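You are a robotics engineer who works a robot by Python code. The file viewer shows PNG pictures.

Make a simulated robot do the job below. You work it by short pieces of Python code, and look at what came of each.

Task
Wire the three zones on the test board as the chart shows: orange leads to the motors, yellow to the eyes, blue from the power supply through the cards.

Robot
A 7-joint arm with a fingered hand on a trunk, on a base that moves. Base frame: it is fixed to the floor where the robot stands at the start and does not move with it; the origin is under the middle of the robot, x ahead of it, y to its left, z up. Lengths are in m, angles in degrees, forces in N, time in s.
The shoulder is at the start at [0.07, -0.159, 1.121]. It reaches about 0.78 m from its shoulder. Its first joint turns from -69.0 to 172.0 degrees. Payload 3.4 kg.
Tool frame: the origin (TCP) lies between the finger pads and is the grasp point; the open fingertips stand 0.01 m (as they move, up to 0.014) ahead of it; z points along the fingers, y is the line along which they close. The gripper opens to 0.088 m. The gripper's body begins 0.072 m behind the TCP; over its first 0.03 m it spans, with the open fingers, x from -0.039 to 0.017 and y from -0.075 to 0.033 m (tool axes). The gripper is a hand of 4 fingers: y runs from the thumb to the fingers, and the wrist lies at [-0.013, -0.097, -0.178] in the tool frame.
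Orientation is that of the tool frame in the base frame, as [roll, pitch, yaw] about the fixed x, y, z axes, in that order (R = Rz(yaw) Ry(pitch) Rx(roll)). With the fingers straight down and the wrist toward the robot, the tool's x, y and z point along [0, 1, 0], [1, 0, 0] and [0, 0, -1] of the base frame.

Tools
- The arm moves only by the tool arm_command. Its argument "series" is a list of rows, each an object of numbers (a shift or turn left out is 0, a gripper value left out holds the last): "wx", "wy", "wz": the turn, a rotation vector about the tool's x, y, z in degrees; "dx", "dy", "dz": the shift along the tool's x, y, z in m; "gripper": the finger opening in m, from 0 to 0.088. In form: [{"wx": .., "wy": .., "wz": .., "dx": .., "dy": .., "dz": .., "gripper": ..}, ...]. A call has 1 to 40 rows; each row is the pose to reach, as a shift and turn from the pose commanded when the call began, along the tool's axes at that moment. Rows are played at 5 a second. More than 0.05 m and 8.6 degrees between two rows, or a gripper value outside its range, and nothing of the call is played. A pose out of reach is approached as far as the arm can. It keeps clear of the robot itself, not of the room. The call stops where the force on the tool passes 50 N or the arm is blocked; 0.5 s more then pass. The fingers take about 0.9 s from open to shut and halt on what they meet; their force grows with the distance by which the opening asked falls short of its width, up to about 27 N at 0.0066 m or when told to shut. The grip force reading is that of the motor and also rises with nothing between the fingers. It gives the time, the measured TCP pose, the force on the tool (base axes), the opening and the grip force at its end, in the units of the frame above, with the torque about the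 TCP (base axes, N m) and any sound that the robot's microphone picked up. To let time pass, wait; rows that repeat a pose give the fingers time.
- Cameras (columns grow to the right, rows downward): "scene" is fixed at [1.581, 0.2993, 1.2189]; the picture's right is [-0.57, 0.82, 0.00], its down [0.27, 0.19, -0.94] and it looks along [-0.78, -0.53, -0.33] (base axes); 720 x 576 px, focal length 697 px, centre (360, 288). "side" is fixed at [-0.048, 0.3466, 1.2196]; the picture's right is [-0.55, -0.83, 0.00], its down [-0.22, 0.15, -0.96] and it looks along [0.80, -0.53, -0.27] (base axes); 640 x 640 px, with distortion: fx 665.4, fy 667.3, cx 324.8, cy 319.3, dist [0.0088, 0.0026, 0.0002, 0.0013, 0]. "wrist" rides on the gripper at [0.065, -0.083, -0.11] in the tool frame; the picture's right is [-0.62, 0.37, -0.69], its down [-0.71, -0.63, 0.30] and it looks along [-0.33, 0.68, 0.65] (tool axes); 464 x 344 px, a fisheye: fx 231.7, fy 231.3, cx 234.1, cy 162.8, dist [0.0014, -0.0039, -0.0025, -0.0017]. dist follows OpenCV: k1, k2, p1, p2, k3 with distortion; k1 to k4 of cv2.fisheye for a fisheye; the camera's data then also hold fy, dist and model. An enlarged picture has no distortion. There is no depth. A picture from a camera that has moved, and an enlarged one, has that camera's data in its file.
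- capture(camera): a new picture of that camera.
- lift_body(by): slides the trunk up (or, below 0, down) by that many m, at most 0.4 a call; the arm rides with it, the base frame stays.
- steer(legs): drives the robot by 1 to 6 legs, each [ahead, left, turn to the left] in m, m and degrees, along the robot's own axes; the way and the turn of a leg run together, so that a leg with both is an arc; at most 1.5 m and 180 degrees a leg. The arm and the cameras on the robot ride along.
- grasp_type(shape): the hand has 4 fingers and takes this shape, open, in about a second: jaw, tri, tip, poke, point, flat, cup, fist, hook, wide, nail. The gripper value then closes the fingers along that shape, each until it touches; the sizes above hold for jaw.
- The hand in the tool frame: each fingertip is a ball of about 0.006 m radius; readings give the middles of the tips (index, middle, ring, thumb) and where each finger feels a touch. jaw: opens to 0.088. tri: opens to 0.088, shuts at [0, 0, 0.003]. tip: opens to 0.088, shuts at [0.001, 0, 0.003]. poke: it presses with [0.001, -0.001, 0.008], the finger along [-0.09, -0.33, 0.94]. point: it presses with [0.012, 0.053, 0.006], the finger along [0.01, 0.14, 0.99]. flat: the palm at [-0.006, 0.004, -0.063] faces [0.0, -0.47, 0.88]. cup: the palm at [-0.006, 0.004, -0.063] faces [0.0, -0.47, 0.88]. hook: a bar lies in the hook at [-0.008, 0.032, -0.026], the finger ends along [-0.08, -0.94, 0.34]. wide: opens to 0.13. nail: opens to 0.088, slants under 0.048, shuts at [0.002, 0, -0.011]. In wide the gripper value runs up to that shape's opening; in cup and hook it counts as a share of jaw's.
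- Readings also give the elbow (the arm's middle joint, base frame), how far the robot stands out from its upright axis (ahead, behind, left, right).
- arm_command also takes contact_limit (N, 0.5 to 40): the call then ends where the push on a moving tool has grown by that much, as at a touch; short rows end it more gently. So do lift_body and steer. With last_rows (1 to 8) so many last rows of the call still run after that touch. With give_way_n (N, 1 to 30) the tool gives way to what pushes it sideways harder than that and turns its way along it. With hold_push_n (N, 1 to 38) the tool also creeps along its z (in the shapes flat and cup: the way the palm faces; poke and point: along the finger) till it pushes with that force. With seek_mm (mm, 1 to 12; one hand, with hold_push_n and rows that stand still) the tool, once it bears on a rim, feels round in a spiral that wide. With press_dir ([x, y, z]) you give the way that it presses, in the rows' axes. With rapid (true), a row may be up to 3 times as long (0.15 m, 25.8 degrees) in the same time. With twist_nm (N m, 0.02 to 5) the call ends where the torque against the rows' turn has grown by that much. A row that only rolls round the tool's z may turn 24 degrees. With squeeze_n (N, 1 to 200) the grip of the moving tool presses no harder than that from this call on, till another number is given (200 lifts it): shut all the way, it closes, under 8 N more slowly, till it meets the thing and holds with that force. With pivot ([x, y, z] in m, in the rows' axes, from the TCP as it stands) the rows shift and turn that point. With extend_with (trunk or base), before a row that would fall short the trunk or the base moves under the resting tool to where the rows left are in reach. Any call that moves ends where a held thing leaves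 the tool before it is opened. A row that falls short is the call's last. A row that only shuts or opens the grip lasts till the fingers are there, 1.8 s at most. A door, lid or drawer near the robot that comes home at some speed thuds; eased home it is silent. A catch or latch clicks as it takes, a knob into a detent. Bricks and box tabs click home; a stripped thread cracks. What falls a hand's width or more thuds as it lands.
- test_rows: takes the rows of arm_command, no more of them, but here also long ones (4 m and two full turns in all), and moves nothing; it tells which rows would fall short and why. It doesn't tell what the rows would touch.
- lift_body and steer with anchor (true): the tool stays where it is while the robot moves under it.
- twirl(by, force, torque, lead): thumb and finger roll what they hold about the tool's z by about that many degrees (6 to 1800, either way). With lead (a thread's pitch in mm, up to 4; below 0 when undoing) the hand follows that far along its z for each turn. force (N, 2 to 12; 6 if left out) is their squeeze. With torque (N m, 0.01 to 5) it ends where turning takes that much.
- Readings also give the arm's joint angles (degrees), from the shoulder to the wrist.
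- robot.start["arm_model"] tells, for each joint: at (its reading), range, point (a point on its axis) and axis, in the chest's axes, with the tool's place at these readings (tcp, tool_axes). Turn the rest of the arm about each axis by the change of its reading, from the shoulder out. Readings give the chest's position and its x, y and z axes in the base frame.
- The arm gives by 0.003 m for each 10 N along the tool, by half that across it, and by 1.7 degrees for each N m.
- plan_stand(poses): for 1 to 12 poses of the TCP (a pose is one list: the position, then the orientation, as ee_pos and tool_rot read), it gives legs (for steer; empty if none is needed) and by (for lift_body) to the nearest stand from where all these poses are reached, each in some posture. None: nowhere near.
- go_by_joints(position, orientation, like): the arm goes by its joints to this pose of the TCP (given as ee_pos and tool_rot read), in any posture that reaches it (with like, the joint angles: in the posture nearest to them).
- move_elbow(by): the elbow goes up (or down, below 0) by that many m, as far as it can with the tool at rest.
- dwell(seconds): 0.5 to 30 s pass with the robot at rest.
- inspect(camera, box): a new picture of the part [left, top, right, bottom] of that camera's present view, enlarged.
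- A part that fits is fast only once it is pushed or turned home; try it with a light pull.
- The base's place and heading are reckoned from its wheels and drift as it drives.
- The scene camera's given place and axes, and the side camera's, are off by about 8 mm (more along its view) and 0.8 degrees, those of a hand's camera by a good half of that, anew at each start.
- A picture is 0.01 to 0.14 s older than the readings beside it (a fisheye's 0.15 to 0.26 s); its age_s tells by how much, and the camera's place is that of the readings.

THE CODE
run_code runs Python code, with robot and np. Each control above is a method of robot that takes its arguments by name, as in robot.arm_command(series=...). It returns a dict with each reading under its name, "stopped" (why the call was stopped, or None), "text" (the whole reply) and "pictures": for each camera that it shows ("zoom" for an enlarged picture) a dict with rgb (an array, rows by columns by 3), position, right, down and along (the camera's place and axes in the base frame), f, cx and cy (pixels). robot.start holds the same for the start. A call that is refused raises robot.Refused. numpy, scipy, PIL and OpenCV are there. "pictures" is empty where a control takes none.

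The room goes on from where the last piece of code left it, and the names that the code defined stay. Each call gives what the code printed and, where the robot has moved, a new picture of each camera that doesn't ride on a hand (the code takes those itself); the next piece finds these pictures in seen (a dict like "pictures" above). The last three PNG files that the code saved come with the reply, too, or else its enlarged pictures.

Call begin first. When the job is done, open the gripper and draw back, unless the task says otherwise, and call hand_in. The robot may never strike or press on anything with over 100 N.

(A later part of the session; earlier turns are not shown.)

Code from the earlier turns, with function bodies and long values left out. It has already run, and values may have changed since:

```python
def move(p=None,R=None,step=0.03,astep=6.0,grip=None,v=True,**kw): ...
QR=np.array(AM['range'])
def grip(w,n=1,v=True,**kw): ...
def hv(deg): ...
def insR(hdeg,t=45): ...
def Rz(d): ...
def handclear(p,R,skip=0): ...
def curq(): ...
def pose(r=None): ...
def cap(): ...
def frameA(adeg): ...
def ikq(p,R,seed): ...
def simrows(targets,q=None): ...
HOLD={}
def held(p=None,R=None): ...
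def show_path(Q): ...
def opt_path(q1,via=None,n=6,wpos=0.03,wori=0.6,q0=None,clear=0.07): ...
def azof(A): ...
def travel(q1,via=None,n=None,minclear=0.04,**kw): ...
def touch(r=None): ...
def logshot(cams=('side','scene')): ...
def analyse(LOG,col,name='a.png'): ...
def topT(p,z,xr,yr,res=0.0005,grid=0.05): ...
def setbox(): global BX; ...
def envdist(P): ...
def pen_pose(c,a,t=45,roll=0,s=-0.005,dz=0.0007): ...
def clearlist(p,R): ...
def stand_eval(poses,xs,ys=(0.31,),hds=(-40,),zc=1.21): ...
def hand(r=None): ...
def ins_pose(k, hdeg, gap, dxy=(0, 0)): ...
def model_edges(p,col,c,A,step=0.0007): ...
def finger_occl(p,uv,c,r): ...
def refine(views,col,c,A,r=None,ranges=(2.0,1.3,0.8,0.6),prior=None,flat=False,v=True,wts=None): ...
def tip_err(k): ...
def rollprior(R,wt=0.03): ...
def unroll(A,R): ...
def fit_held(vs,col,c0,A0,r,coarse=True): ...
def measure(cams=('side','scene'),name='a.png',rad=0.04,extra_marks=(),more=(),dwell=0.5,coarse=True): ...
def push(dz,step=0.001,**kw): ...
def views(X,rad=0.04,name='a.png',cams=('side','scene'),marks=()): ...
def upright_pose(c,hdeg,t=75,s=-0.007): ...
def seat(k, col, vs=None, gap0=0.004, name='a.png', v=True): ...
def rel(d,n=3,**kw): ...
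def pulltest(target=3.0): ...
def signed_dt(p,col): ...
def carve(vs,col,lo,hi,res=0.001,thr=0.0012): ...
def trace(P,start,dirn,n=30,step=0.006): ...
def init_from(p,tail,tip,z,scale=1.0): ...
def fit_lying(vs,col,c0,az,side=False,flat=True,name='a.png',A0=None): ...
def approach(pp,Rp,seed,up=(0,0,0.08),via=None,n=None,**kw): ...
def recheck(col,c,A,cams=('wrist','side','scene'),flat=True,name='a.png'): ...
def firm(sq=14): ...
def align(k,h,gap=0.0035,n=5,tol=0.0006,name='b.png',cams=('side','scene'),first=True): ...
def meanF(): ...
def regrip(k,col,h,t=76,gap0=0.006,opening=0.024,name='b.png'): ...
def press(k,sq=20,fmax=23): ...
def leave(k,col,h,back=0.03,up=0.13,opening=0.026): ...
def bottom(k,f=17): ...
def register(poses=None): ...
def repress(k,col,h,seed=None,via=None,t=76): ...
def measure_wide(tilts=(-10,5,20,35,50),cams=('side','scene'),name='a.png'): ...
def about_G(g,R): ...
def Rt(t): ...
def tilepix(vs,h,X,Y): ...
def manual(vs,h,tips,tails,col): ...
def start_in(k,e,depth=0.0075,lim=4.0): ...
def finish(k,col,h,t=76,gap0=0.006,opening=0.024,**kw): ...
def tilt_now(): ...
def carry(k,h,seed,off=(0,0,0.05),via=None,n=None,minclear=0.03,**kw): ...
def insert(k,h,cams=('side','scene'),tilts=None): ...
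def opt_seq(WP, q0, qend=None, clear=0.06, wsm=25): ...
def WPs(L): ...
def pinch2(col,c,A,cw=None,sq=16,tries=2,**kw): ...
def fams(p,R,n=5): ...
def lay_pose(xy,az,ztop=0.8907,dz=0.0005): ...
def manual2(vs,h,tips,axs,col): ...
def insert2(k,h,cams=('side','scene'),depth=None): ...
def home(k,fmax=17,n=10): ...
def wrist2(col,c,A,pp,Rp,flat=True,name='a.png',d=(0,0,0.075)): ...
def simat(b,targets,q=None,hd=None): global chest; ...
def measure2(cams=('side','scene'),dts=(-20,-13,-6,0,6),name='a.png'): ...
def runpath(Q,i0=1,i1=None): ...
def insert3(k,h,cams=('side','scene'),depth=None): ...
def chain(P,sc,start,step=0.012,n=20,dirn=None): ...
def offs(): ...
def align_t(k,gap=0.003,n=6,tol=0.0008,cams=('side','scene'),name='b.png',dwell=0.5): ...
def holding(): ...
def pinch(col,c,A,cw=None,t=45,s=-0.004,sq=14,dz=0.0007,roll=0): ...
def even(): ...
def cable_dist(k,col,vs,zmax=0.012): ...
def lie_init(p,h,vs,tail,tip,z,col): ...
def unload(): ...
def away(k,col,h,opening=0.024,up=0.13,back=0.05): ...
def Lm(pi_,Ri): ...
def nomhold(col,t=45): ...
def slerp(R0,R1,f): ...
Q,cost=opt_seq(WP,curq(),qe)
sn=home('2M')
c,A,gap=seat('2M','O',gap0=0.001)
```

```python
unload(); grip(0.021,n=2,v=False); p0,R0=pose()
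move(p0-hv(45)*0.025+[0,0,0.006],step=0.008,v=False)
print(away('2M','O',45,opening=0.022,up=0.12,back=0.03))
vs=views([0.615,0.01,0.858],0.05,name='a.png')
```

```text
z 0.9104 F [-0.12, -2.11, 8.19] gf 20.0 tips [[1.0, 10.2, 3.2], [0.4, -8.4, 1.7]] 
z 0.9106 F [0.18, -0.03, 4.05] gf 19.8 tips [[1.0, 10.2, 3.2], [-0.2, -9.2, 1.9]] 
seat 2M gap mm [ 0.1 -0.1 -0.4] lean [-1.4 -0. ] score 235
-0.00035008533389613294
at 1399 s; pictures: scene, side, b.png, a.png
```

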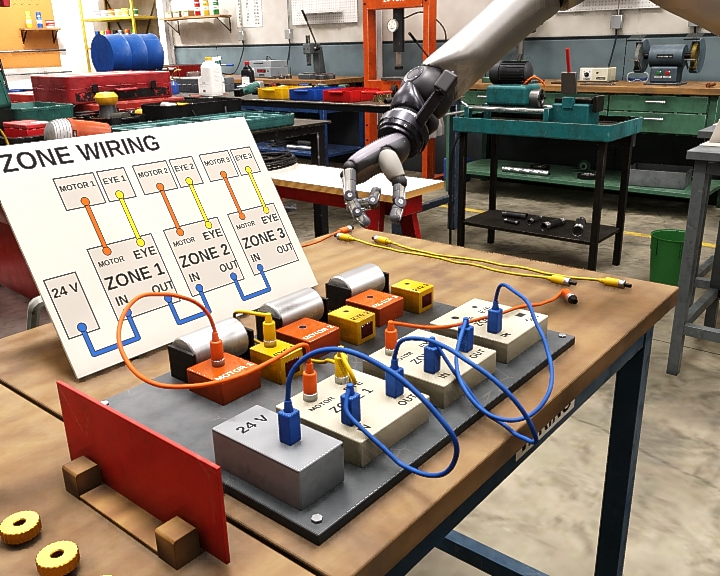

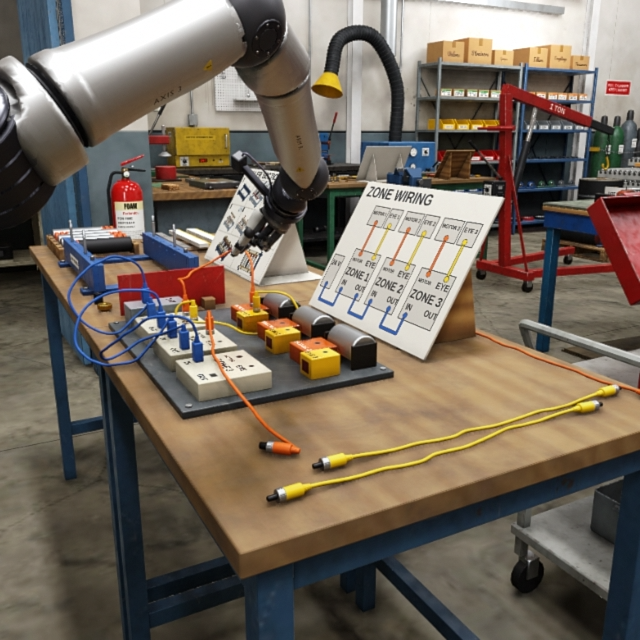

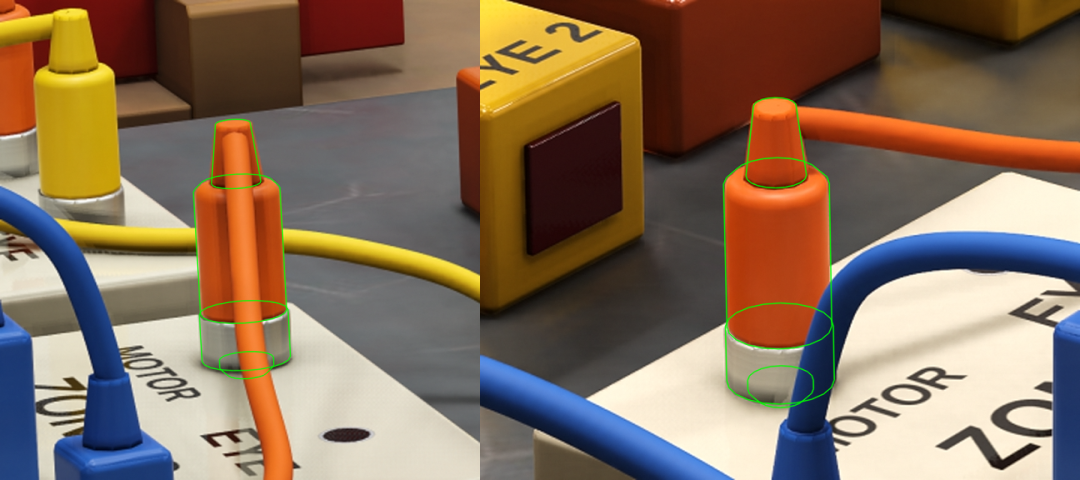

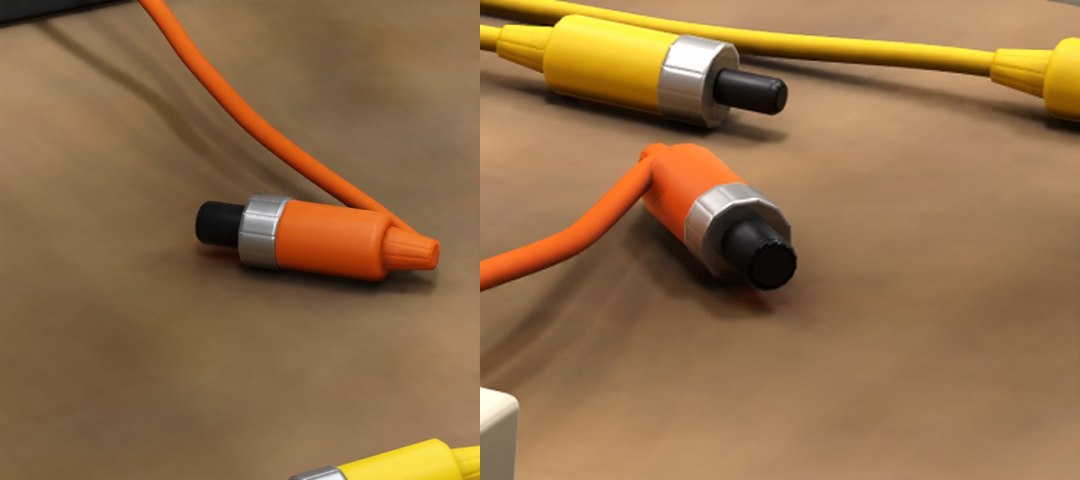

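```python
c,A=manual(vs,480,[(200,222),(772,263)],[(436,254),(648,152)],'O')
c,A=fit_lying(vs,'O',c,azof(A),flat=False); print(c,A[:,0],azof(A))
P,sc=carve(vs,'O',c+[-0.03,-0.05,-0.008],c+[0.08,0.05,0.025],res=0.001,thr=0.002)
L=(P-c)@A
for y0 in range(-60,61,5):
    m=(L[:,1]*1000>=y0)&(L[:,1]*1000<y0+5)
    if m.sum()>3: print(y0,(L[m].mean(0)*1000).round(1),(L[m,0].min()*1000).round(0),(L[m,0].max()*1000).round(0),m.sum())
pp,Rp=pen_pose(c,A[:,0],45,s=-0.004,dz=-0.0002); print(clearlist(pp,Rp)); F=fams(pp,Rp); print(A)
```

```text
manual c [ 0.6071 -0.0042  0.8583] a [ 0.7548  0.656  -0.0054] az 41.0 len 0.0512 miss [0.0002 0.0006]
refine c [ 0.6072 -0.004   0.858 ] a [0.7626 0.6469 0.0018] az 40.3 baz 130.3 ['157/186', '126/154']
[ 0.6072 -0.004   0.858 ] [0.7626 0.6469 0.0018] 40.30560817747207
-60 [ 52.8 -56.3  11.8] 49.0 56.0 40
-55 [ 47.9 -52.4  10.4] 41.0 53.0 111
-50 [ 42.6 -47.5   9.3] 34.0 50.0 123
-45 [ 36.5 -42.4   7.8] 22.0 45.0 147
-40 [ 26.8 -37.2   4.4] 3.0 40.0 260
-35 [ 20.  -32.3   3.4] -3.0 41.0 504
-30 [ 17.8 -27.4   5.7] -7.0 41.0 695
-25 [ 14.7 -22.6   7.2] -11.0 38.0 706
-20 [  7.7 -17.5   5.9] -16.0 32.0 719
-15 [  0.3 -12.5   4.7] -20.0 25.0 714
-10 [-5.9 -7.4  2.6] -22.0 16.0 835
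-5 [-11.2  -2.6   1. ] -24.0 3.0 978
0 [-13.8   2.1   1.9] -26.0 3.0 588
5 [-17.2   6.1   1.1] -25.0 -8.0 98
[ 1.  1. 10. 24. 46. 10. 19. 30. 32. 47. 31. 44. 66. 51. 61. 94. 21. 53.]
    32 [113, 49, -22, 78, 2, -83, 117]
    18 [93, 86, 45, 78, 133, 97, -30]
    17 [87, 20, -52, 78, -132, 97, -94]
    16 [48, 87, 93, 78, 130, 98, -28]
    7 [161, 102, -7, 78, 118, 107, -22]
[[ 0.7626 -0.6469 -0.0014]
 [ 0.6469  0.7626 -0.0012]
 [ 0.0018  0.      1.    ]]
at 1399 s; pictures: a.png
```

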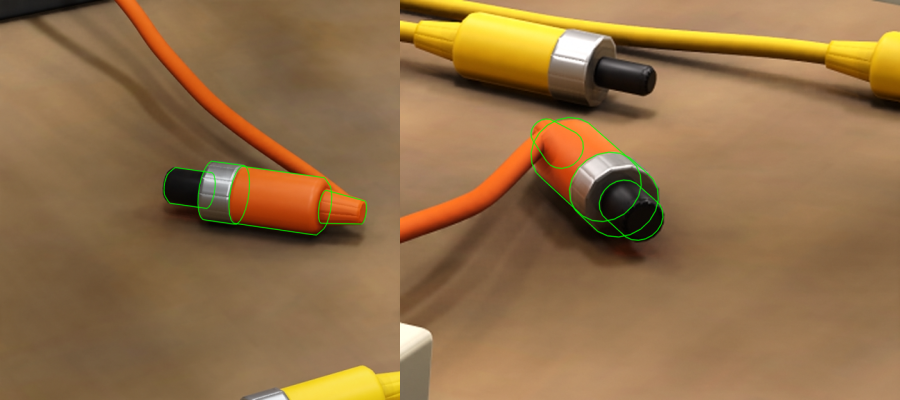

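```python
pp,Rp=pen_pose(c,A[:,0],45,s=0.004,dz=-0.0002)
q=ikq(pp,Rp,[113,49,-22,78,2,-83,117]); qu,mm,cl=simrows([(pp+[0,0,0.07],Rp)],q); print(q.round(0),qu.round(0),mm,cl)
Q,cl,so=opt_path(qu,[(0.85,-0.1,1.08),(0.72,-0.05,1.06)],6); show_path(Q)
```

```text
[107.  39. -30.  80.  17. -83. 107.] [121.  34. -40.  88.  15. -87. 106.] 28.026964381914283 0.03381388030770061
path cost 23.9 clear 0.071 self 0.183
[135.  42.   3.  85.  37. -32. -45.] [ 0.945 -0.121  1.035] a [ 0.46  0.51 -0.73] y [ 0.71 -0.71 -0.05] elbow [0.62 0.03 1.33]
[144.  47.  -3.  84.  23. -48. -45.] [ 0.884 -0.108  1.066] a [ 0.31  0.58 -0.75] y [ 0.86 -0.51 -0.04] elbow [0.58 0.03 1.34]
[151.  49.  -8.  83.  12. -63. -39.] [ 0.822 -0.088  1.078] a [ 0.15  0.69 -0.7 ] y [ 0.9  -0.39 -0.19] elbow [0.56 0.04 1.34]
[151.  47. -18.  82.   8. -76. -12.] [ 0.761 -0.064  1.07 ] a [ 0.12  0.9  -0.42] y [ 0.64 -0.39 -0.66] elbow [0.56 0.04 1.35]
[137.  35. -39.  86.  20. -93.  62.] [ 0.691 -0.034  1.025] a [ 0.76  0.62 -0.19] y [-0.52  0.42 -0.74] elbow [0.63 0.03 1.34]
[128.  33. -42.  88.  20. -94.  92.] [ 0.65  -0.019  0.979] a [ 0.72  0.46 -0.52] y [-0.64  0.73 -0.24] elbow [0.65 0.03 1.32]
[121.  34. -40.  88.  15. -87. 106.] [ 0.609 -0.002  0.93 ] a [ 0.54  0.46 -0.71] y [-0.65  0.76 -0.  ] elbow [0.66 0.02 1.29]
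at 1399 s; pictures: none, as the robot has not moved
```

```python
runpath(Q)
move(pp+[0,0,0.025],Rp,step=0.015,v=False)
c,A,cw=recheck('O',c,A)
vs=views(c+[0,0,0.003],0.05,cams=('wrist','side','scene'),name=None)
P,sc=carve(vs,'O',c+[-0.03,-0.05,-0.008],c+[0.08,0.05,0.025],res=0.001,thr=0.002)
L=(P-c)@A
for y0 in range(-40,-5,3):
    m=(L[:,1]*1000>=y0)&(L[:,1]*1000<y0+3)
    if m.sum()>3: print(y0,(L[m].mean(0)*1000).round(1),(L[m,0].min()*1000).round(0),(L[m,0].max()*1000).round(0),m.sum())
```

```text
t=1406.7 pos [0.6078, 0.0019, 0.9295] rot [180.0, 45.1, -139.4] F [0.1, -0.9, 0.0] T [0.02, 0.04, 0.0] w 0.0241 gf 0.1 stop None
  q [119.6, 32.5, -40.7, 88.8, 16.5, -86.9, 105.1]
refine c [ 0.6072 -0.004   0.858 ] a [0.7637 0.6456 0.0018] az 40.2 baz 130.2 ['53/98', '175/192', '119/159']
moved mm [0. 0. 0.] wrist offset [-1.5  1.  -0.3]
-40 [ 33.6 -38.5   8.1] 30.0 37.0 29
-37 [ 30.4 -35.5   7.4] 27.0 33.0 25
-34 [ 27.2 -32.8   7. ] 25.0 31.0 24
-19 [  3.5 -17.4   4.1] 1.0 6.0 18
-16 [ -0.3 -14.4   3.8] -3.0 3.0 16
-13 [ -4.9 -11.4   3.6] -8.0 -2.0 18
-10 [-2.5 -8.2  2.3] -16.0 9.0 107
-7 [-6.4 -5.4  2.8] -19.0 3.0 259
at 1408 s; pictures: scene, side, a.png
```

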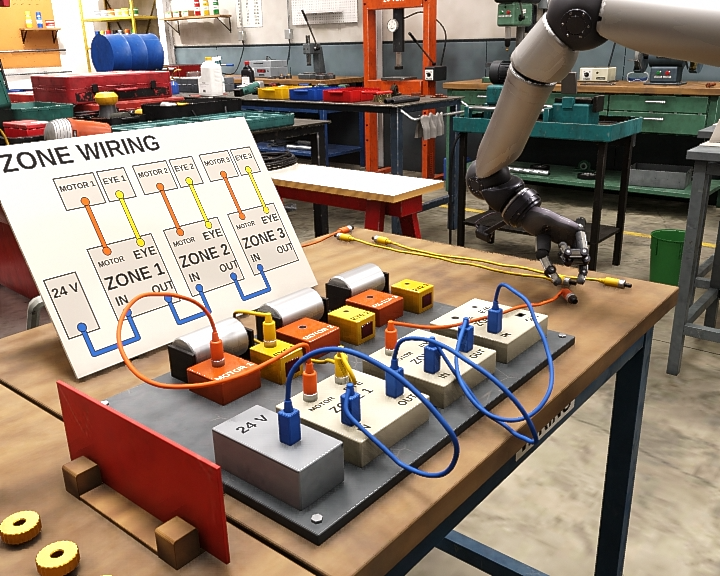

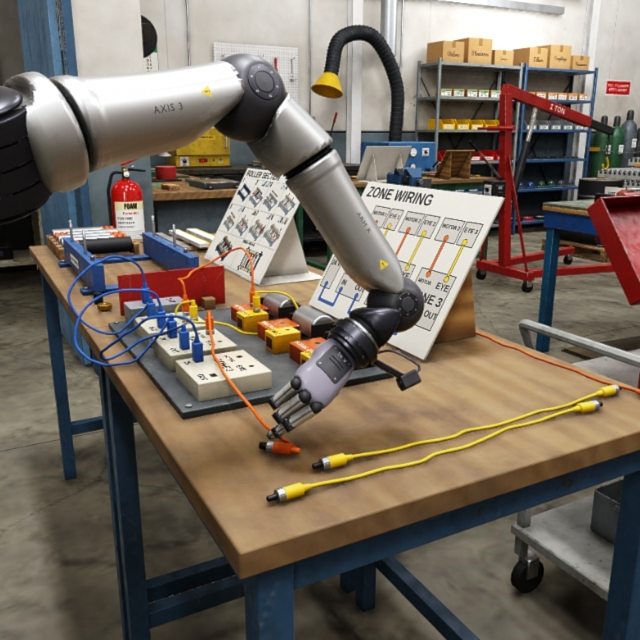

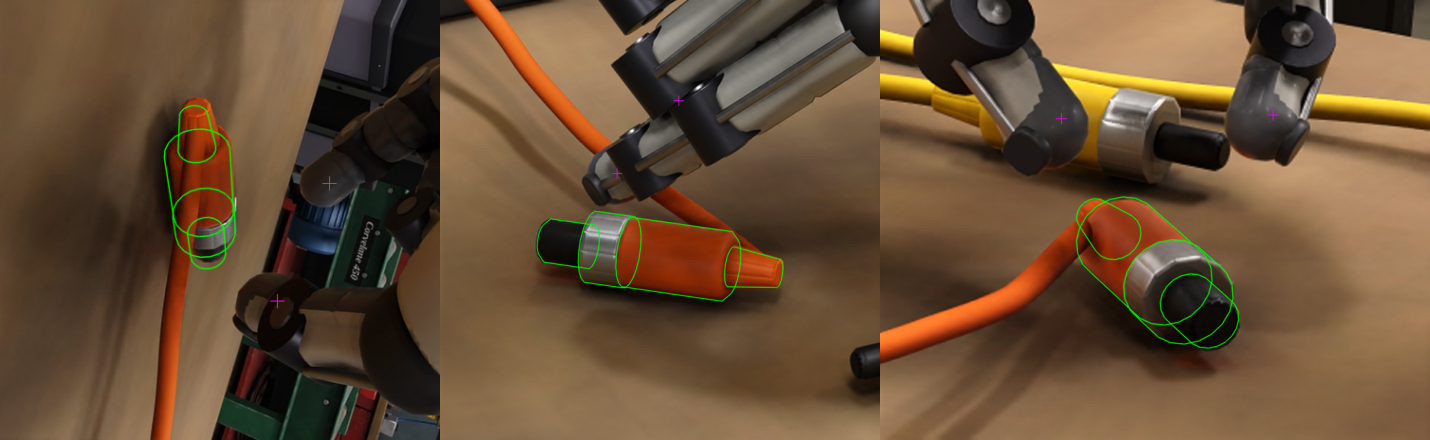

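```python
grip(0.020,n=2,v=False); hand()
pp,Rp=pen_pose(cw,A[:,0],22,s=0.0115,dz=0.0005)
print(simrows([(pp+[0,0,0.025],Rp),(pp,Rp)]))
move(pp+[0,0,0.022],Rp,step=0.01,v=False)
pp,Rp=pinch('O',c,A,cw,t=22,s=0.0115,sq=8,dz=0.0005)
vs=views(c+[0,0,0.008],0.045,cams=('wrist','side','scene'))
```

```text
w 0.0176 gf 0.0 idx [-0.3 15.5  3.1] thb [  0.2 -16.3   2.8] []
(array([112.2718,  21.4078, -37.0027,  97.6184,  23.0807, -63.3996, 117.9077]), np.float64(35.54931763261749), np.float64(0.014773153221229749))
at pinch: err mm [-0.8 -0.2 -0.4] F [0.9, -0.2, 2.7] None ['touch: [[0.0026, 0.0177, 0.0107], -, -, -]']
z 0.8609 F [-0.09, -0.09, 1.65] gf 0.0 tips [[-0.6, 14.9, 3.6], [0.4, -16.0, 3.1]] 
   err mm [-0.3 -0.3  0.3] ['touch: [-, -, -, [0.0029, -0.0191, 0.0092]]']
   w 0.0047 gf 7.9 idx [ 0.3 11.   4.1] thb [ -0.6 -10.5   2.2] ['touch: [[0.0006, 0.0086, 0.0053], -, -, [0.0, -0.0058, 0.0033]]']
in hand c [10.8  0.1 -0.6] tilt 21.7 skew -0.0 b [-0.002  1.    -0.003]
at 1416 s; pictures: scene, side, a.png
```

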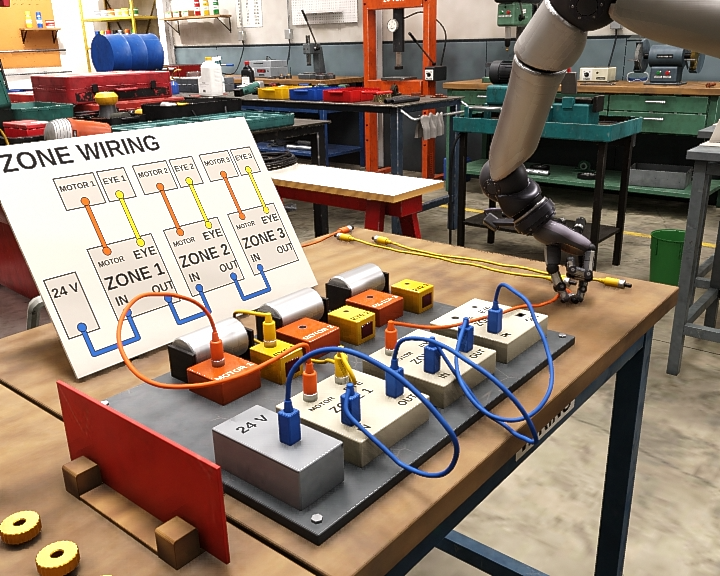

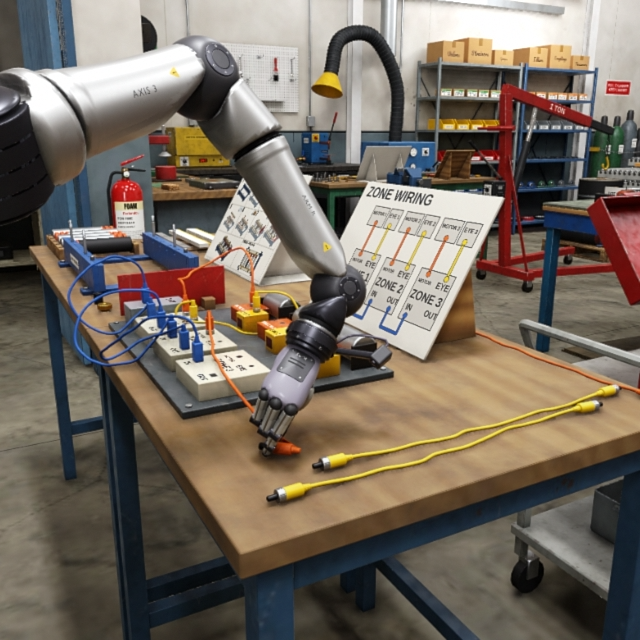

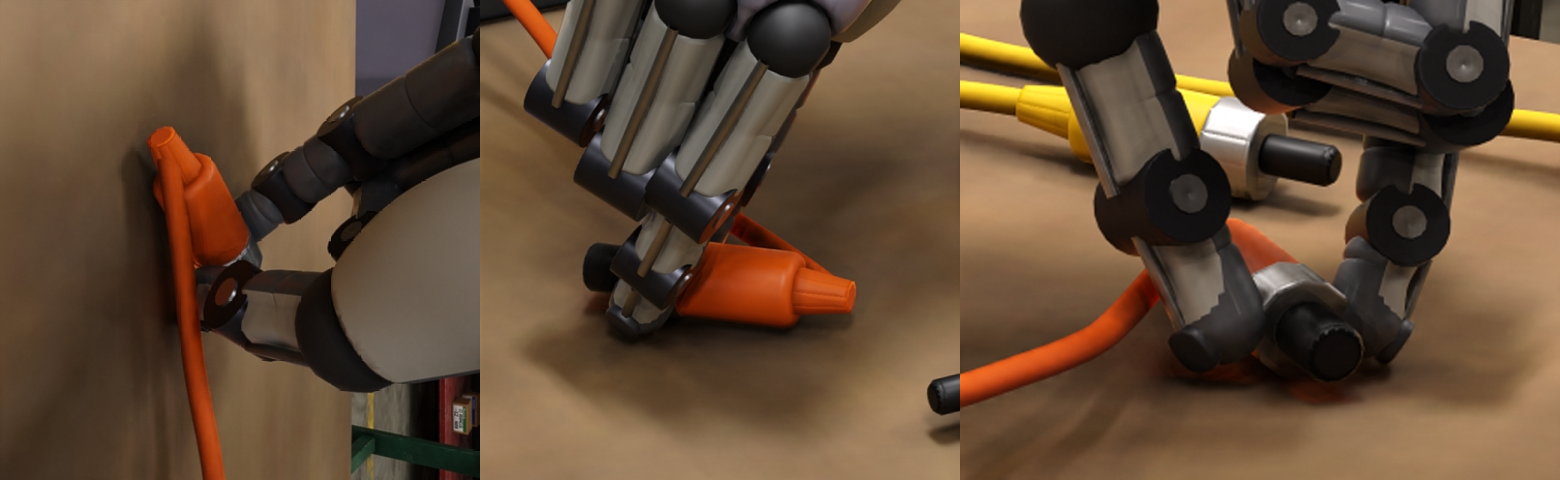

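```python
p0,R0=pose(); T=cw-A[:,0]*0.022
L=[(T+Rz(d)@(p0-T)+[0,0,0.002],Rz(d)@R0) for d in (0,15,30,45,60)]
print(simrows(L))
for p_,R_ in L: move(p_,R_,step=0.006,astep=5,v=False)
hand()
rel([0,0,-0.0015],n=2)
c,A=held(); print(c,azof(A))
grip(0.022,n=3,v=False)
p0,R0=pose(); move(p0+[0,0,0.022],R0,step=0.008,v=False)
c[2]=0.858; A=frameA(azof(A))
c,A,cw=recheck('O',c,A); print(c,azof(A))
```

```text
(array([112.381 ,   2.4952, -34.5261, 116.2822,  -0.0423, -30.075 ,  96.5025]), np.float64(25.495228784325384), np.float64(0.017459142073133378))
   w 0.0036 gf 4.0 idx [ 0.3 11.   4.1] thb [ -0.4 -11.1   3.4] ['touch: [[-0.0009, 0.0082, 0.004], -, -, [-0.0007, -0.0058, 0.0042]]']
z 0.8622 F [-0.43, 0.06, 0.06] gf 3.1 tips [[0.3, 11.0, 4.1], [-0.4, -11.1, 3.4]] 
[0.5844 0.0046 0.8588] 100.08453648280744
refine c [0.586  0.0043 0.8579] a [-0.1656  0.9862  0.    ] az 99.5 baz -170.5 ['104/152', '138/181', '172/224']
moved mm [ 1.7 -0.3 -0.1] wrist offset [-0.4  0.6 -0. ]
[0.586  0.0043 0.8579] 99.53384082321539
at 1426 s; pictures: scene, side, a.png
```

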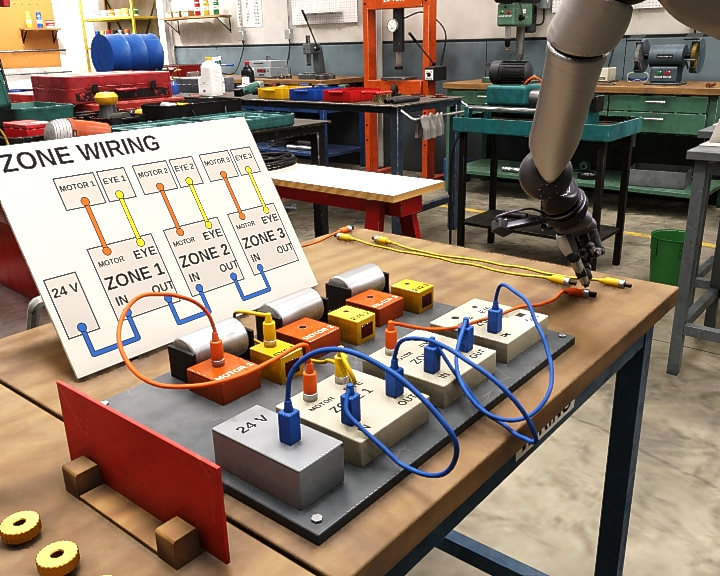

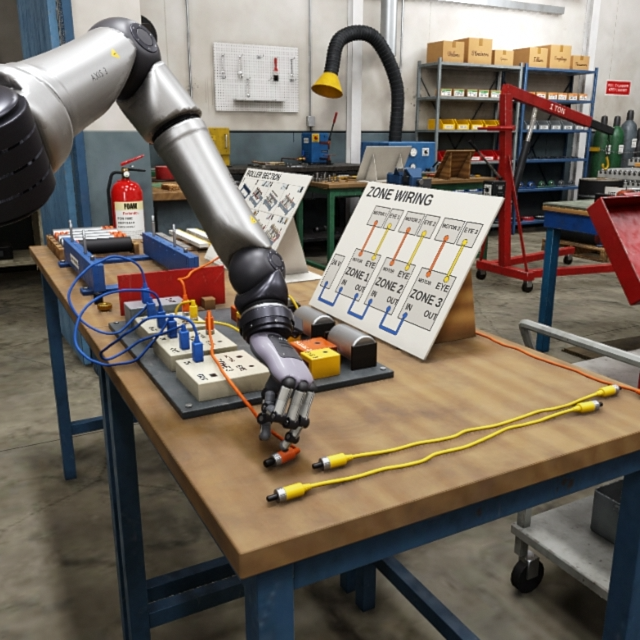

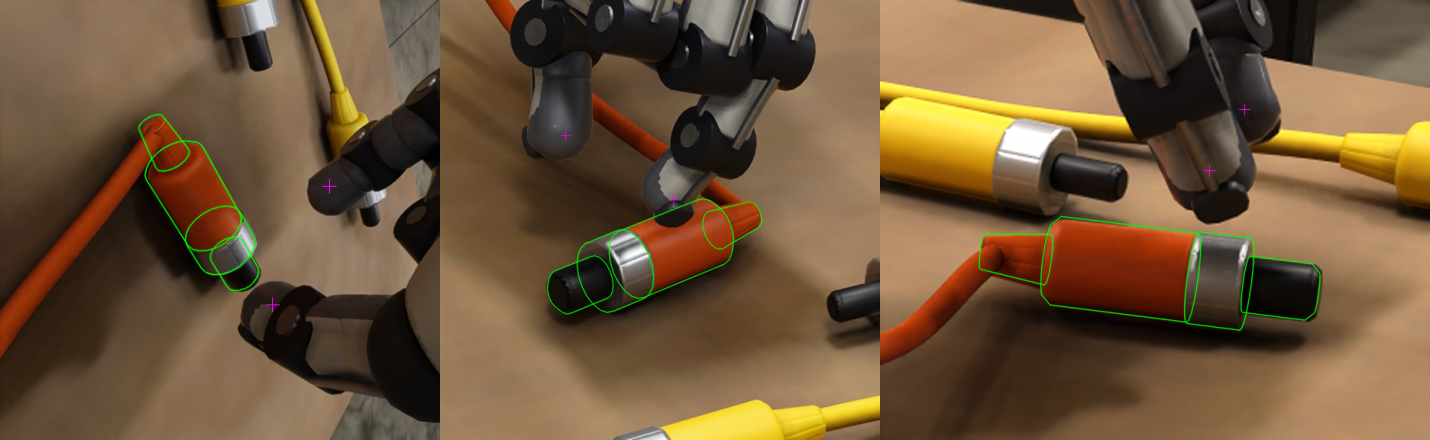

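```python
pp,Rp=pen_pose(cw,A[:,0],47,s=-0.004,dz=-0.0002); print(clearlist(pp,Rp))
print(simrows([(pp+[0,0,0.025],Rp),(pp,Rp)]))
move(pp+[0,0,0.025],Rp,step=0.01,v=False)
c,A,cw=recheck('O',c,A)
nomhold('O',47)
for h in (-45,-55,-65,-75):
    pi_,Ri=ins_pose('M2',h,-0.0105); print(h,handclear(pi_,Ri,2)); fams(pi_,Ri,3)
HOLD.clear(); print(curq())
```

```text
[ 1.  1. 10. 22. 44. 10. 18. 28. 32. 46. 30. 43. 65. 49. 58. 71. 16. 49.]
(array([102.3717,  12.8836, -31.7292,  90.0376,  -4.0715, -62.8801,  83.8133]), np.float64(25.632929520962282), np.float64(0.009773529106240639))
refine c [0.5863 0.0043 0.8578] a [-0.1827  0.9832  0.    ] az 100.5 baz -169.5 ['70/106', '166/197', '179/233']
moved mm [ 0.2 -0.1 -0.1] wrist offset [-0.2 -1.1 -0.6]
-45 (np.float64(0.008828343005350904), 2)
    52 [96, 30, 43, 69, 50, 62, -4]
    32 [106, 9, 6, 69, 76, 42, 9]
-55 (np.float64(0.012104491231175971), 2)
    45 [92, 26, 47, 61, 55, 70, -4]
    31 [102, 8, 11, 61, 85, 52, 4]
-65 (np.float64(0.014475079848954917), 9)
    40 [89, 19, 47, 50, 63, 75, -4]
    30 [96, 7, 16, 50, 92, 62, -1]
    4 [90, -19, -45, 50, -14, -42, 159]
-75 (np.float64(0.014652766908287282), 9)
    27 [85, 8, 38, 29, 81, 77, -8]
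    27 [79, 12, 66, 29, 54, 83, -10]
    8 [85, -10, -36, 29, -22, -62, 163]
[107.4  11.7 -33.4  94.2  -5.4 -63.5  83.2]
at 1428 s; pictures: scene, side, a.png
```

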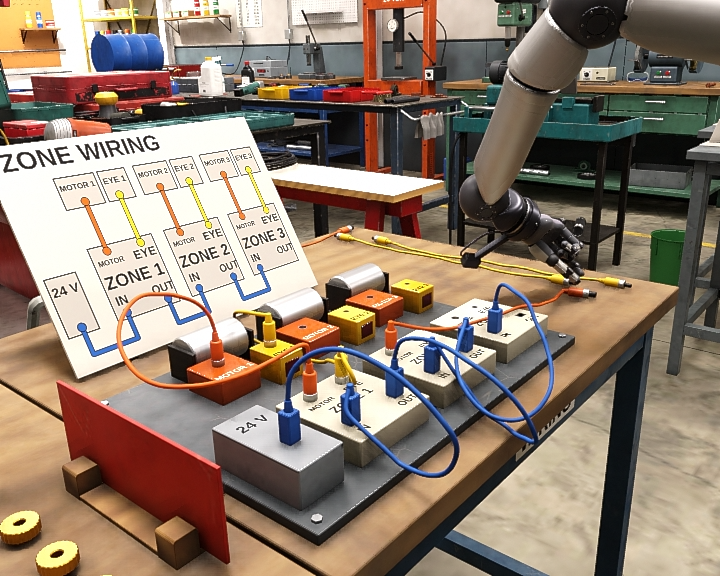

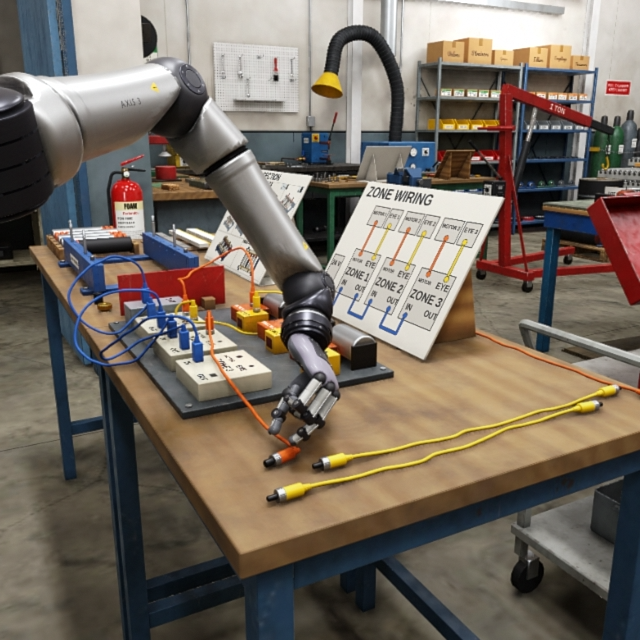

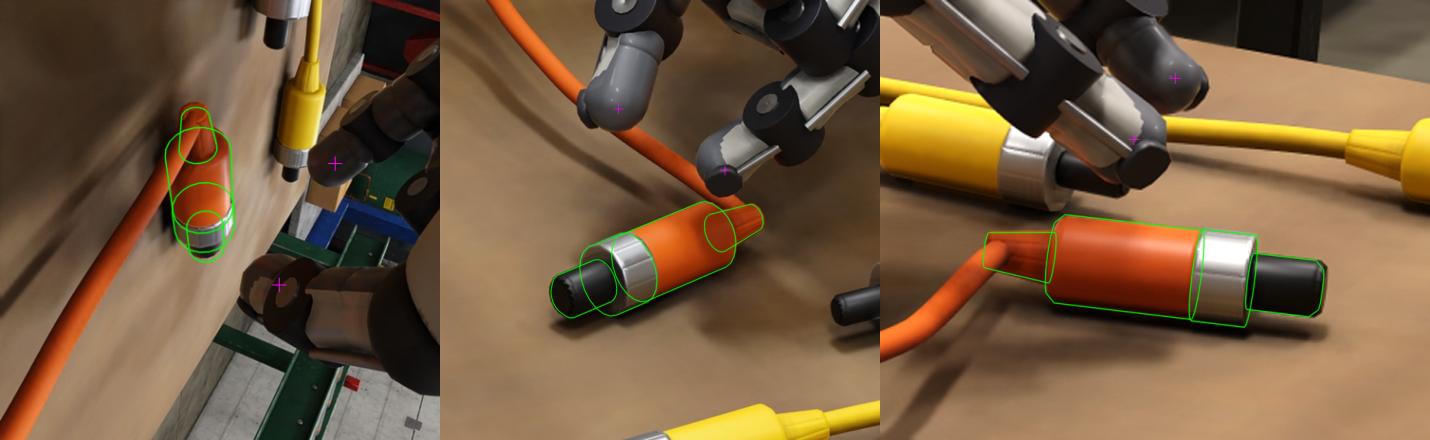

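```python
nomhold('O',47)
pp,Rp=pen_pose(cw,A[:,0],47,s=-0.004,dz=-0.0002)
h=-55; pi_,Ri=ins_pose('M2',h,0.0)
qi=ikq(pi_,Ri,[92,26,47,61,55,70,-4]); qe,mm,cl=simrows([(pi_+[0,0,0.055],Ri)],qi); print(qi.round(0),qe.round(0),mm)
q0,_,_=simrows([(pp+[0.012,0,0.04],Rp)])
R2=insR(-45,47)
WP=WPs([((0.635,-0.02,0.97),0.008,slerp(Rp,R2,0.12),10),((0.68,-0.05,1.08),0.01,slerp(Rp,R2,0.35),14),((0.77,-0.10,1.19),0.01,slerp(Rp,R2,0.6),18),((0.90,-0.14,1.25),0.01,slerp(Rp,R2,0.8),18),((1.04,-0.17,1.24),0.01,R2,15),((1.15,-0.19,1.16),0.01,R2,12),((1.13,-0.21,1.06),0.01,R2,8),((1.05,-0.22,1.0),0.008,Ri,5),(pi_+[0,0,0.055],0.002,Ri,1)])
Q,cost=opt_seq(WP,q0,None); show_path(Q)
Qb,costb=opt_seq(WP,q0,qe); show_path(Qb)
HOLD.clear()
```

```text
[96. 24. 41. 63. 60. 68. -2.] [104.  27.  42.  69.  62.  72.  -6.] 43.28422277008643
seq cost 16.3 clear 0.039 self 0.040
[109.  10. -33.  94.  -6. -65.  83.] [ 0.599 -0.003  0.899] a [-0.18  0.98  0.  ] y [-0.98 -0.18  0.  ] elbow [0.77 0.06 1.27]
[128.   9. -31. 101. -14. -67.  91.] [ 0.635 -0.02   0.97 ] a [-0.18  0.97 -0.16] y [-0.98 -0.19 -0.04] elbow [0.75 0.08 1.35]
[150.   5. -28. 103. -21. -74. 100.] [ 0.681 -0.051  1.08 ] a [-0.17  0.89 -0.42] y [-0.97 -0.22 -0.07] elbow [0.71 0.14 1.43]
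[158.   3. -17.  88. -28. -80. 110.] [ 0.771 -0.101  1.189] a [-0.17  0.68 -0.71] y [-0.94 -0.33 -0.08] elbow [0.7  0.18 1.45]
[154.  -1.  -6.  75. -36. -71. 119.] [ 0.9  -0.14  1.25] a [-0.15  0.33 -0.93] y [-0.84 -0.54 -0.06] elbow [0.73 0.18 1.44]
[139.  -3.   2.  58. -47. -58. 128.] [ 1.04  -0.171  1.24 ] a [-0.04  0.07 -1.  ] y [-0.68 -0.73 -0.03] elbow [0.78 0.16 1.39]
[117.  -3.   7.  39. -58. -43. 133.] [ 1.148 -0.189  1.16 ] a [ 0.1  -0.02 -0.99] y [-0.49 -0.87 -0.03] elbow [0.83 0.12 1.3 ]
[106.  -3.   3.  36. -63. -42. 142.] [ 1.127 -0.209  1.06 ] a [ 0.06 -0.01 -1.  ] y [-0.56 -0.83 -0.02] elbow [0.84 0.11 1.25]
[107.  -4.  -4.  47. -60. -46. 157.] [ 1.05  -0.22   1.004] a [ 0.02  0.03 -1.  ] y [-0.76 -0.65 -0.03] elbow [0.83 0.11 1.25]
[111. -11. -20.  67. -50. -36. 164.] [ 0.976 -0.217  0.978] a [-0.02  0.04 -1.  ] y [-0.82 -0.57 -0.01] elbow [0.85 0.14 1.28]
seq cost 15.5 clear 0.040 self 0.039
[109.  10. -33.  94.  -6. -65.  83.] [ 0.599 -0.003  0.899] a [-0.18  0.98  0.  ] y [-0.98 -0.18  0.  ] elbow [0.77 0.06 1.27]
[125.   3. -36. 101.  -5. -66.  83.] [ 0.635 -0.02   0.97 ] a [-0.19  0.97 -0.16] y [-0.98 -0.2  -0.06] elbow [0.78 0.1  1.34]
[144.  -3. -39. 102.  -5. -70.  80.] [ 0.68  -0.051  1.08 ] a [-0.17  0.91 -0.38] y [-0.95 -0.26 -0.18] elbow [0.75 0.16 1.41]
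[154.  -4. -35.  87.   0. -74.  69.] [ 0.77  -0.102  1.189] a [-0.25  0.76 -0.6 ] y [-0.76 -0.54 -0.36] elbow [0.72 0.19 1.44]
[155.  -3. -29.  76.  15. -58.  53.] [ 0.901 -0.142  1.249] a [-0.25  0.42 -0.87] y [-0.33 -0.88 -0.34] elbow [0.73 0.19 1.44]
[145.  -3. -20.  73.  37. -26.  35.] [ 1.04  -0.171  1.24 ] a [ 0.03  0.09 -0.99] y [-0.05 -0.99 -0.1 ] elbow [0.76 0.17 1.42]
[125.  -3.  -8.  60.  63.   4.  13.] [ 1.148 -0.189  1.159] a [ 0.23 -0.1  -0.97] y [-0.11 -0.99  0.07] elbow [0.81 0.13 1.34]
[112.  -2.   2.  53.  87.  29.  -8.] [ 1.127 -0.208  1.06 ] a [ 0.15 -0.12 -0.98] y [-0.44 -0.9   0.04] elbow [0.83 0.11 1.28]
[109.   1.   5.  55. 100.  46. -11.] [ 1.049 -0.219  1.005] a [ 0.04 -0.03 -1.  ] y [-0.73 -0.68 -0.01] elbow [0.82 0.1  1.27]
[114.   2.   1.  69.  99.  47.  -1.] [ 0.975 -0.216  0.977] a [-0.  0. -1.] y [-0.82 -0.57  0.  ] elbow [0.81 0.1  1.29]
at 1428 s; pictures: none, as the robot has not moved
```

```python
print(QR.T)
nomhold('O',47); print(simrows([ins_pose('M2',-55,-0.0105)],Qb[-1])); HOLD.clear()
pp,Rp=pinch2('O',c,A,(cw+c)/2,t=47,s=-0.004,sq=16,dz=-0.0002)
print(even())
if even():
    move(pp+[0.003,0,0.012],Rp,step=0.004,v=False); hand()
    move(pp+[0.012,0,0.04],Rp,step=0.012,v=False); hand()
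    if holding(): measure2(); print(offs())
```

```text
[[ -66.  -23. -147.    2. -164. -115. -172.]
 [ 170.  147.  147.  144.  164.  115.  172.]]
(array([102.6766,   1.612 ,  -0.3687,  61.3814,  96.8834,  45.3984,   3.4259]), np.float64(24.61196920524158), np.float64(0.012048442185640324))
at pinch: err mm [ 0.4  0.3 -0.2] F [-1.0, -0.6, 2.2] None ['touch: [[0.003, 0.019, 0.0098], -, -, [0.0026, -0.0206, 0.0106]]']
z 0.8589 F [-0.27, 0.3, 0.31] gf 0.1 tips [[0.6, 17.3, 3.5], [0.3, -16.4, 2.1]] 
   err mm [ 0.8  0.8 -0.1] []
   w 0.0090 gf 7.2 idx [0.3 8.4 4.5] thb [ -0.3 -13.2   1.8] ['touch: [[0.0005, 0.006, 0.004], -, -, [0.0005, -0.0091, 0.0015]]']
in hand c [-2.3  0.4  4.9] tilt 46.8 skew 0.0 b [0.001 1.    0.   ]
at pinch: err mm [-0.1  0.8 -0.2] F [0.7, -0.9, 0.3] None ['touch: [-, -, -, [0.0034, -0.0209, 0.0104]]']
   w 0.0102 gf 7.9 idx [ 1.2 10.8  2.9] thb [ -0.7 -12.5   2. ] ['touch: [[0.0007, 0.0063, 0.0037], -, -, [-0.0001, -0.0082, 0.003]]']
in hand c [-2.1 -0.5  4.9] tilt 47.2 skew 0.5 b [ 0.007  1.    -0.004]
True
   w 0.0102 gf 7.1 idx [ 1.2 10.8  2.9] thb [ -0.7 -12.5   2. ] ['touch: [[0.0012, 0.0066, 0.0037], -, -, [0.0002, -0.0069, 0.0033]]']
   w 0.0102 gf 7.2 idx [ 1.2 10.8  2.9] thb [ -0.7 -12.5   2. ] ['touch: [[0.0007, 0.0062, 0.0033], -, -, [0.0, -0.0075, 0.0032]]']
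[88, 260, 103, 263, 267, 257, 261, 266, 162, 265]
refine c [0.6003 0.0035 0.8981] a [-0.1446  0.9893 -0.0198] az 98.3 baz -171.7 ['143/150', '130/152']
in hand c [-1.9 -3.   3.5] tilt 48.1 skew -2.2 b [-0.025  0.999  0.03 ]
   w 0.0102 gf 8.0 idx [ 1.2 10.8  2.9] thb [ -0.7 -12.5   2. ] ['touch: [[0.0014, 0.0061, 0.0024], -, -, [-0.0001, -0.0083, 0.0026]]']
-0.8
at 1443 s; pictures: scene, side, a.png
```

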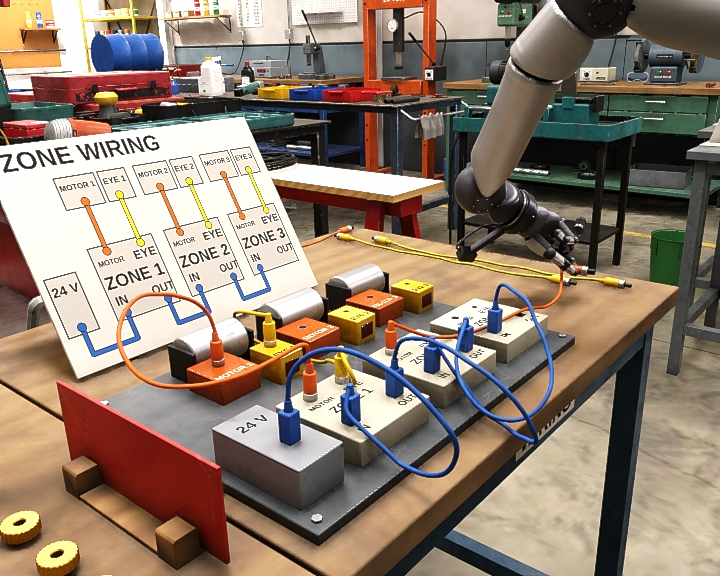

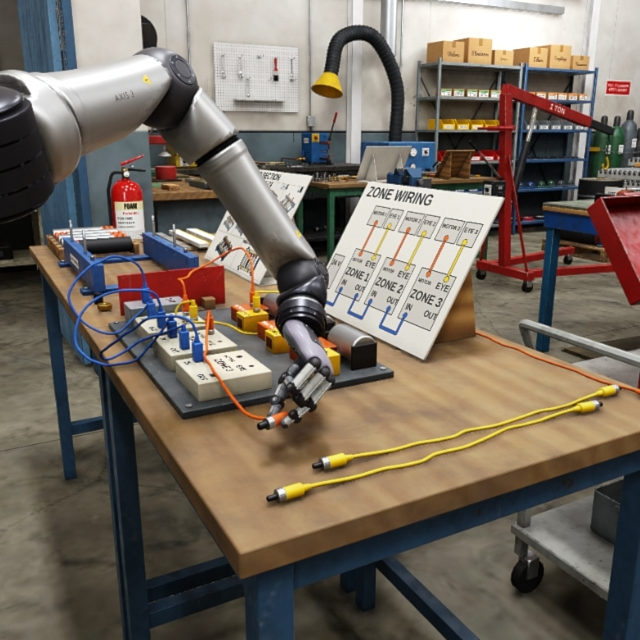

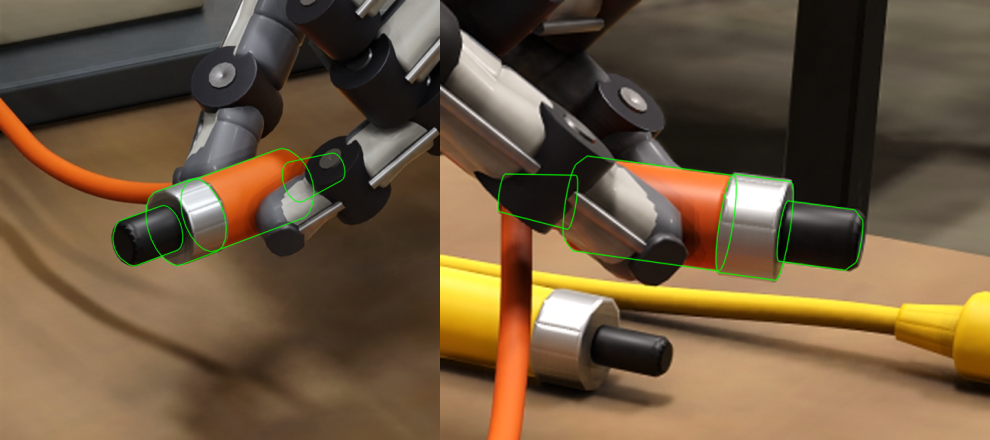

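```python
grip(0.0,n=2,squeeze_n=16,v=False); hand()
runpath(Qb,1,3); hand()
if holding():
    runpath(Qb,3,6); hand()
```

```text
w 0.0102 gf 7.5 idx [ 1.2 10.8  2.9] thb [ -0.7 -12.5   2. ] ['touch: [[0.0001, 0.0063, 0.0035], -, -, [-0.0001, -0.0078, 0.0027]]']
t=1445.8 pos [0.6788, -0.0487, 1.0794] rot [-168.7, 24.2, -70.0] F [-0.6, -0.4, 0.1] T [0.02, -0.01, -0.04] w 0.0101 gf 7.5 stop None
  q [144.8, -2.6, -38.2, 102.2, -5.8, -70.8, 80.9]
   w 0.0101 gf 7.5 idx [ 1.2 10.8  2.9] thb [  1.1 -11.3   1.7] ['touch: [[0.0013, 0.0063, 0.0033], -, -, [0.0009, -0.0084, 0.0031]]']
t=1449.5 pos [1.0395, -0.1668, 1.24] rot [-172.2, -44.4, -7.6] F [0.4, 0.6, -0.1] T [0.02, 0.02, -0.01] w 0.0071 gf 7.0 stop None
  q [145.9, -2.7, -18.8, 73.5, 34.6, -25.8, 36.4]
   w 0.0071 gf 7.0 idx [1.5 9.8 2.3] thb [ -4.3 -12.2   1.8] ['touch: [[0.0004, 0.0063, 0.0034], -, -, [-0.0036, -0.0086, 0.0018]]']
at 1450 s; pictures: scene, side
```

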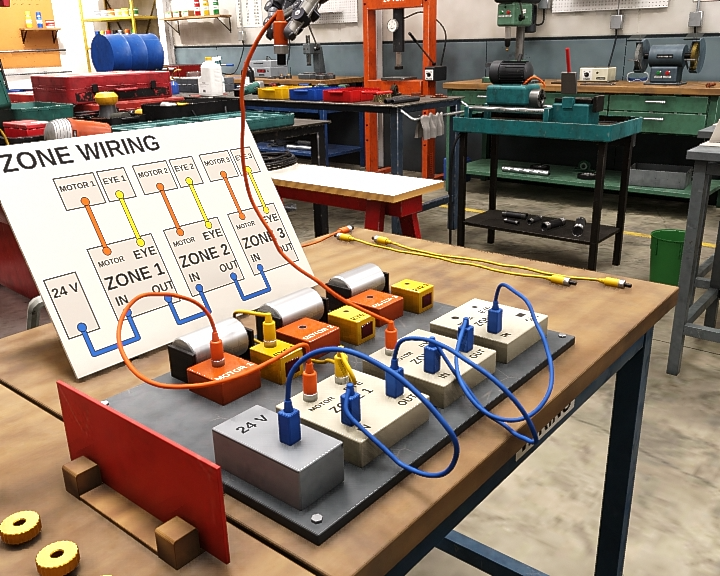

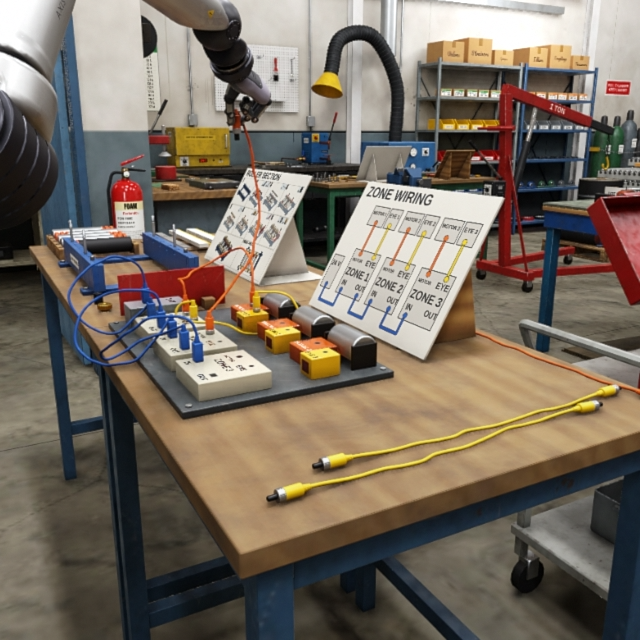

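```python
runpath(Qb,6,8); hand()
if holding():
    runpath(Qb,8); hand()
if holding():
    c,A=measure2(dts=(-20,-10,0,10)); print(offs(),tilt_now()); tip_err('M2')
```

```text
refused waypoint 7 [112.  -2.   2.  53.  87.  29.  -8.]
Traceback (most recent call last):
  File "code241", line 2, in <module>
    runpath(Qb,6,8); hand()
    ~~~~~~~^^^^^^^^
  File "code152", line 4, in runpath
    try: r=goq(q)
           ~~~^^^
  File "code22", line 26, in goq
    return upd(robot.go_by_joints(position=[float(x) for x in w2o(p)],orientation=[float(x) for x in rpy(Rz(W['yaw']).T@R)],like=[float(x) for x in q]),v)
               ~~~~~~~~~~~~~~~~~~^^^^^^^^^^^^^^^^^^^^^^^^^^^^^^^^^^^^^^^^^^^^^^^^^^^^^^^^^^^^^^^^^^^^^^^^^^^^^^^^^^^^^^^^^^^^^^^^^^^^^^^^^^^^^^^^^^^^^^
Refused: it found no way there; nothing moved
at 1452 s; pictures: scene, side
```

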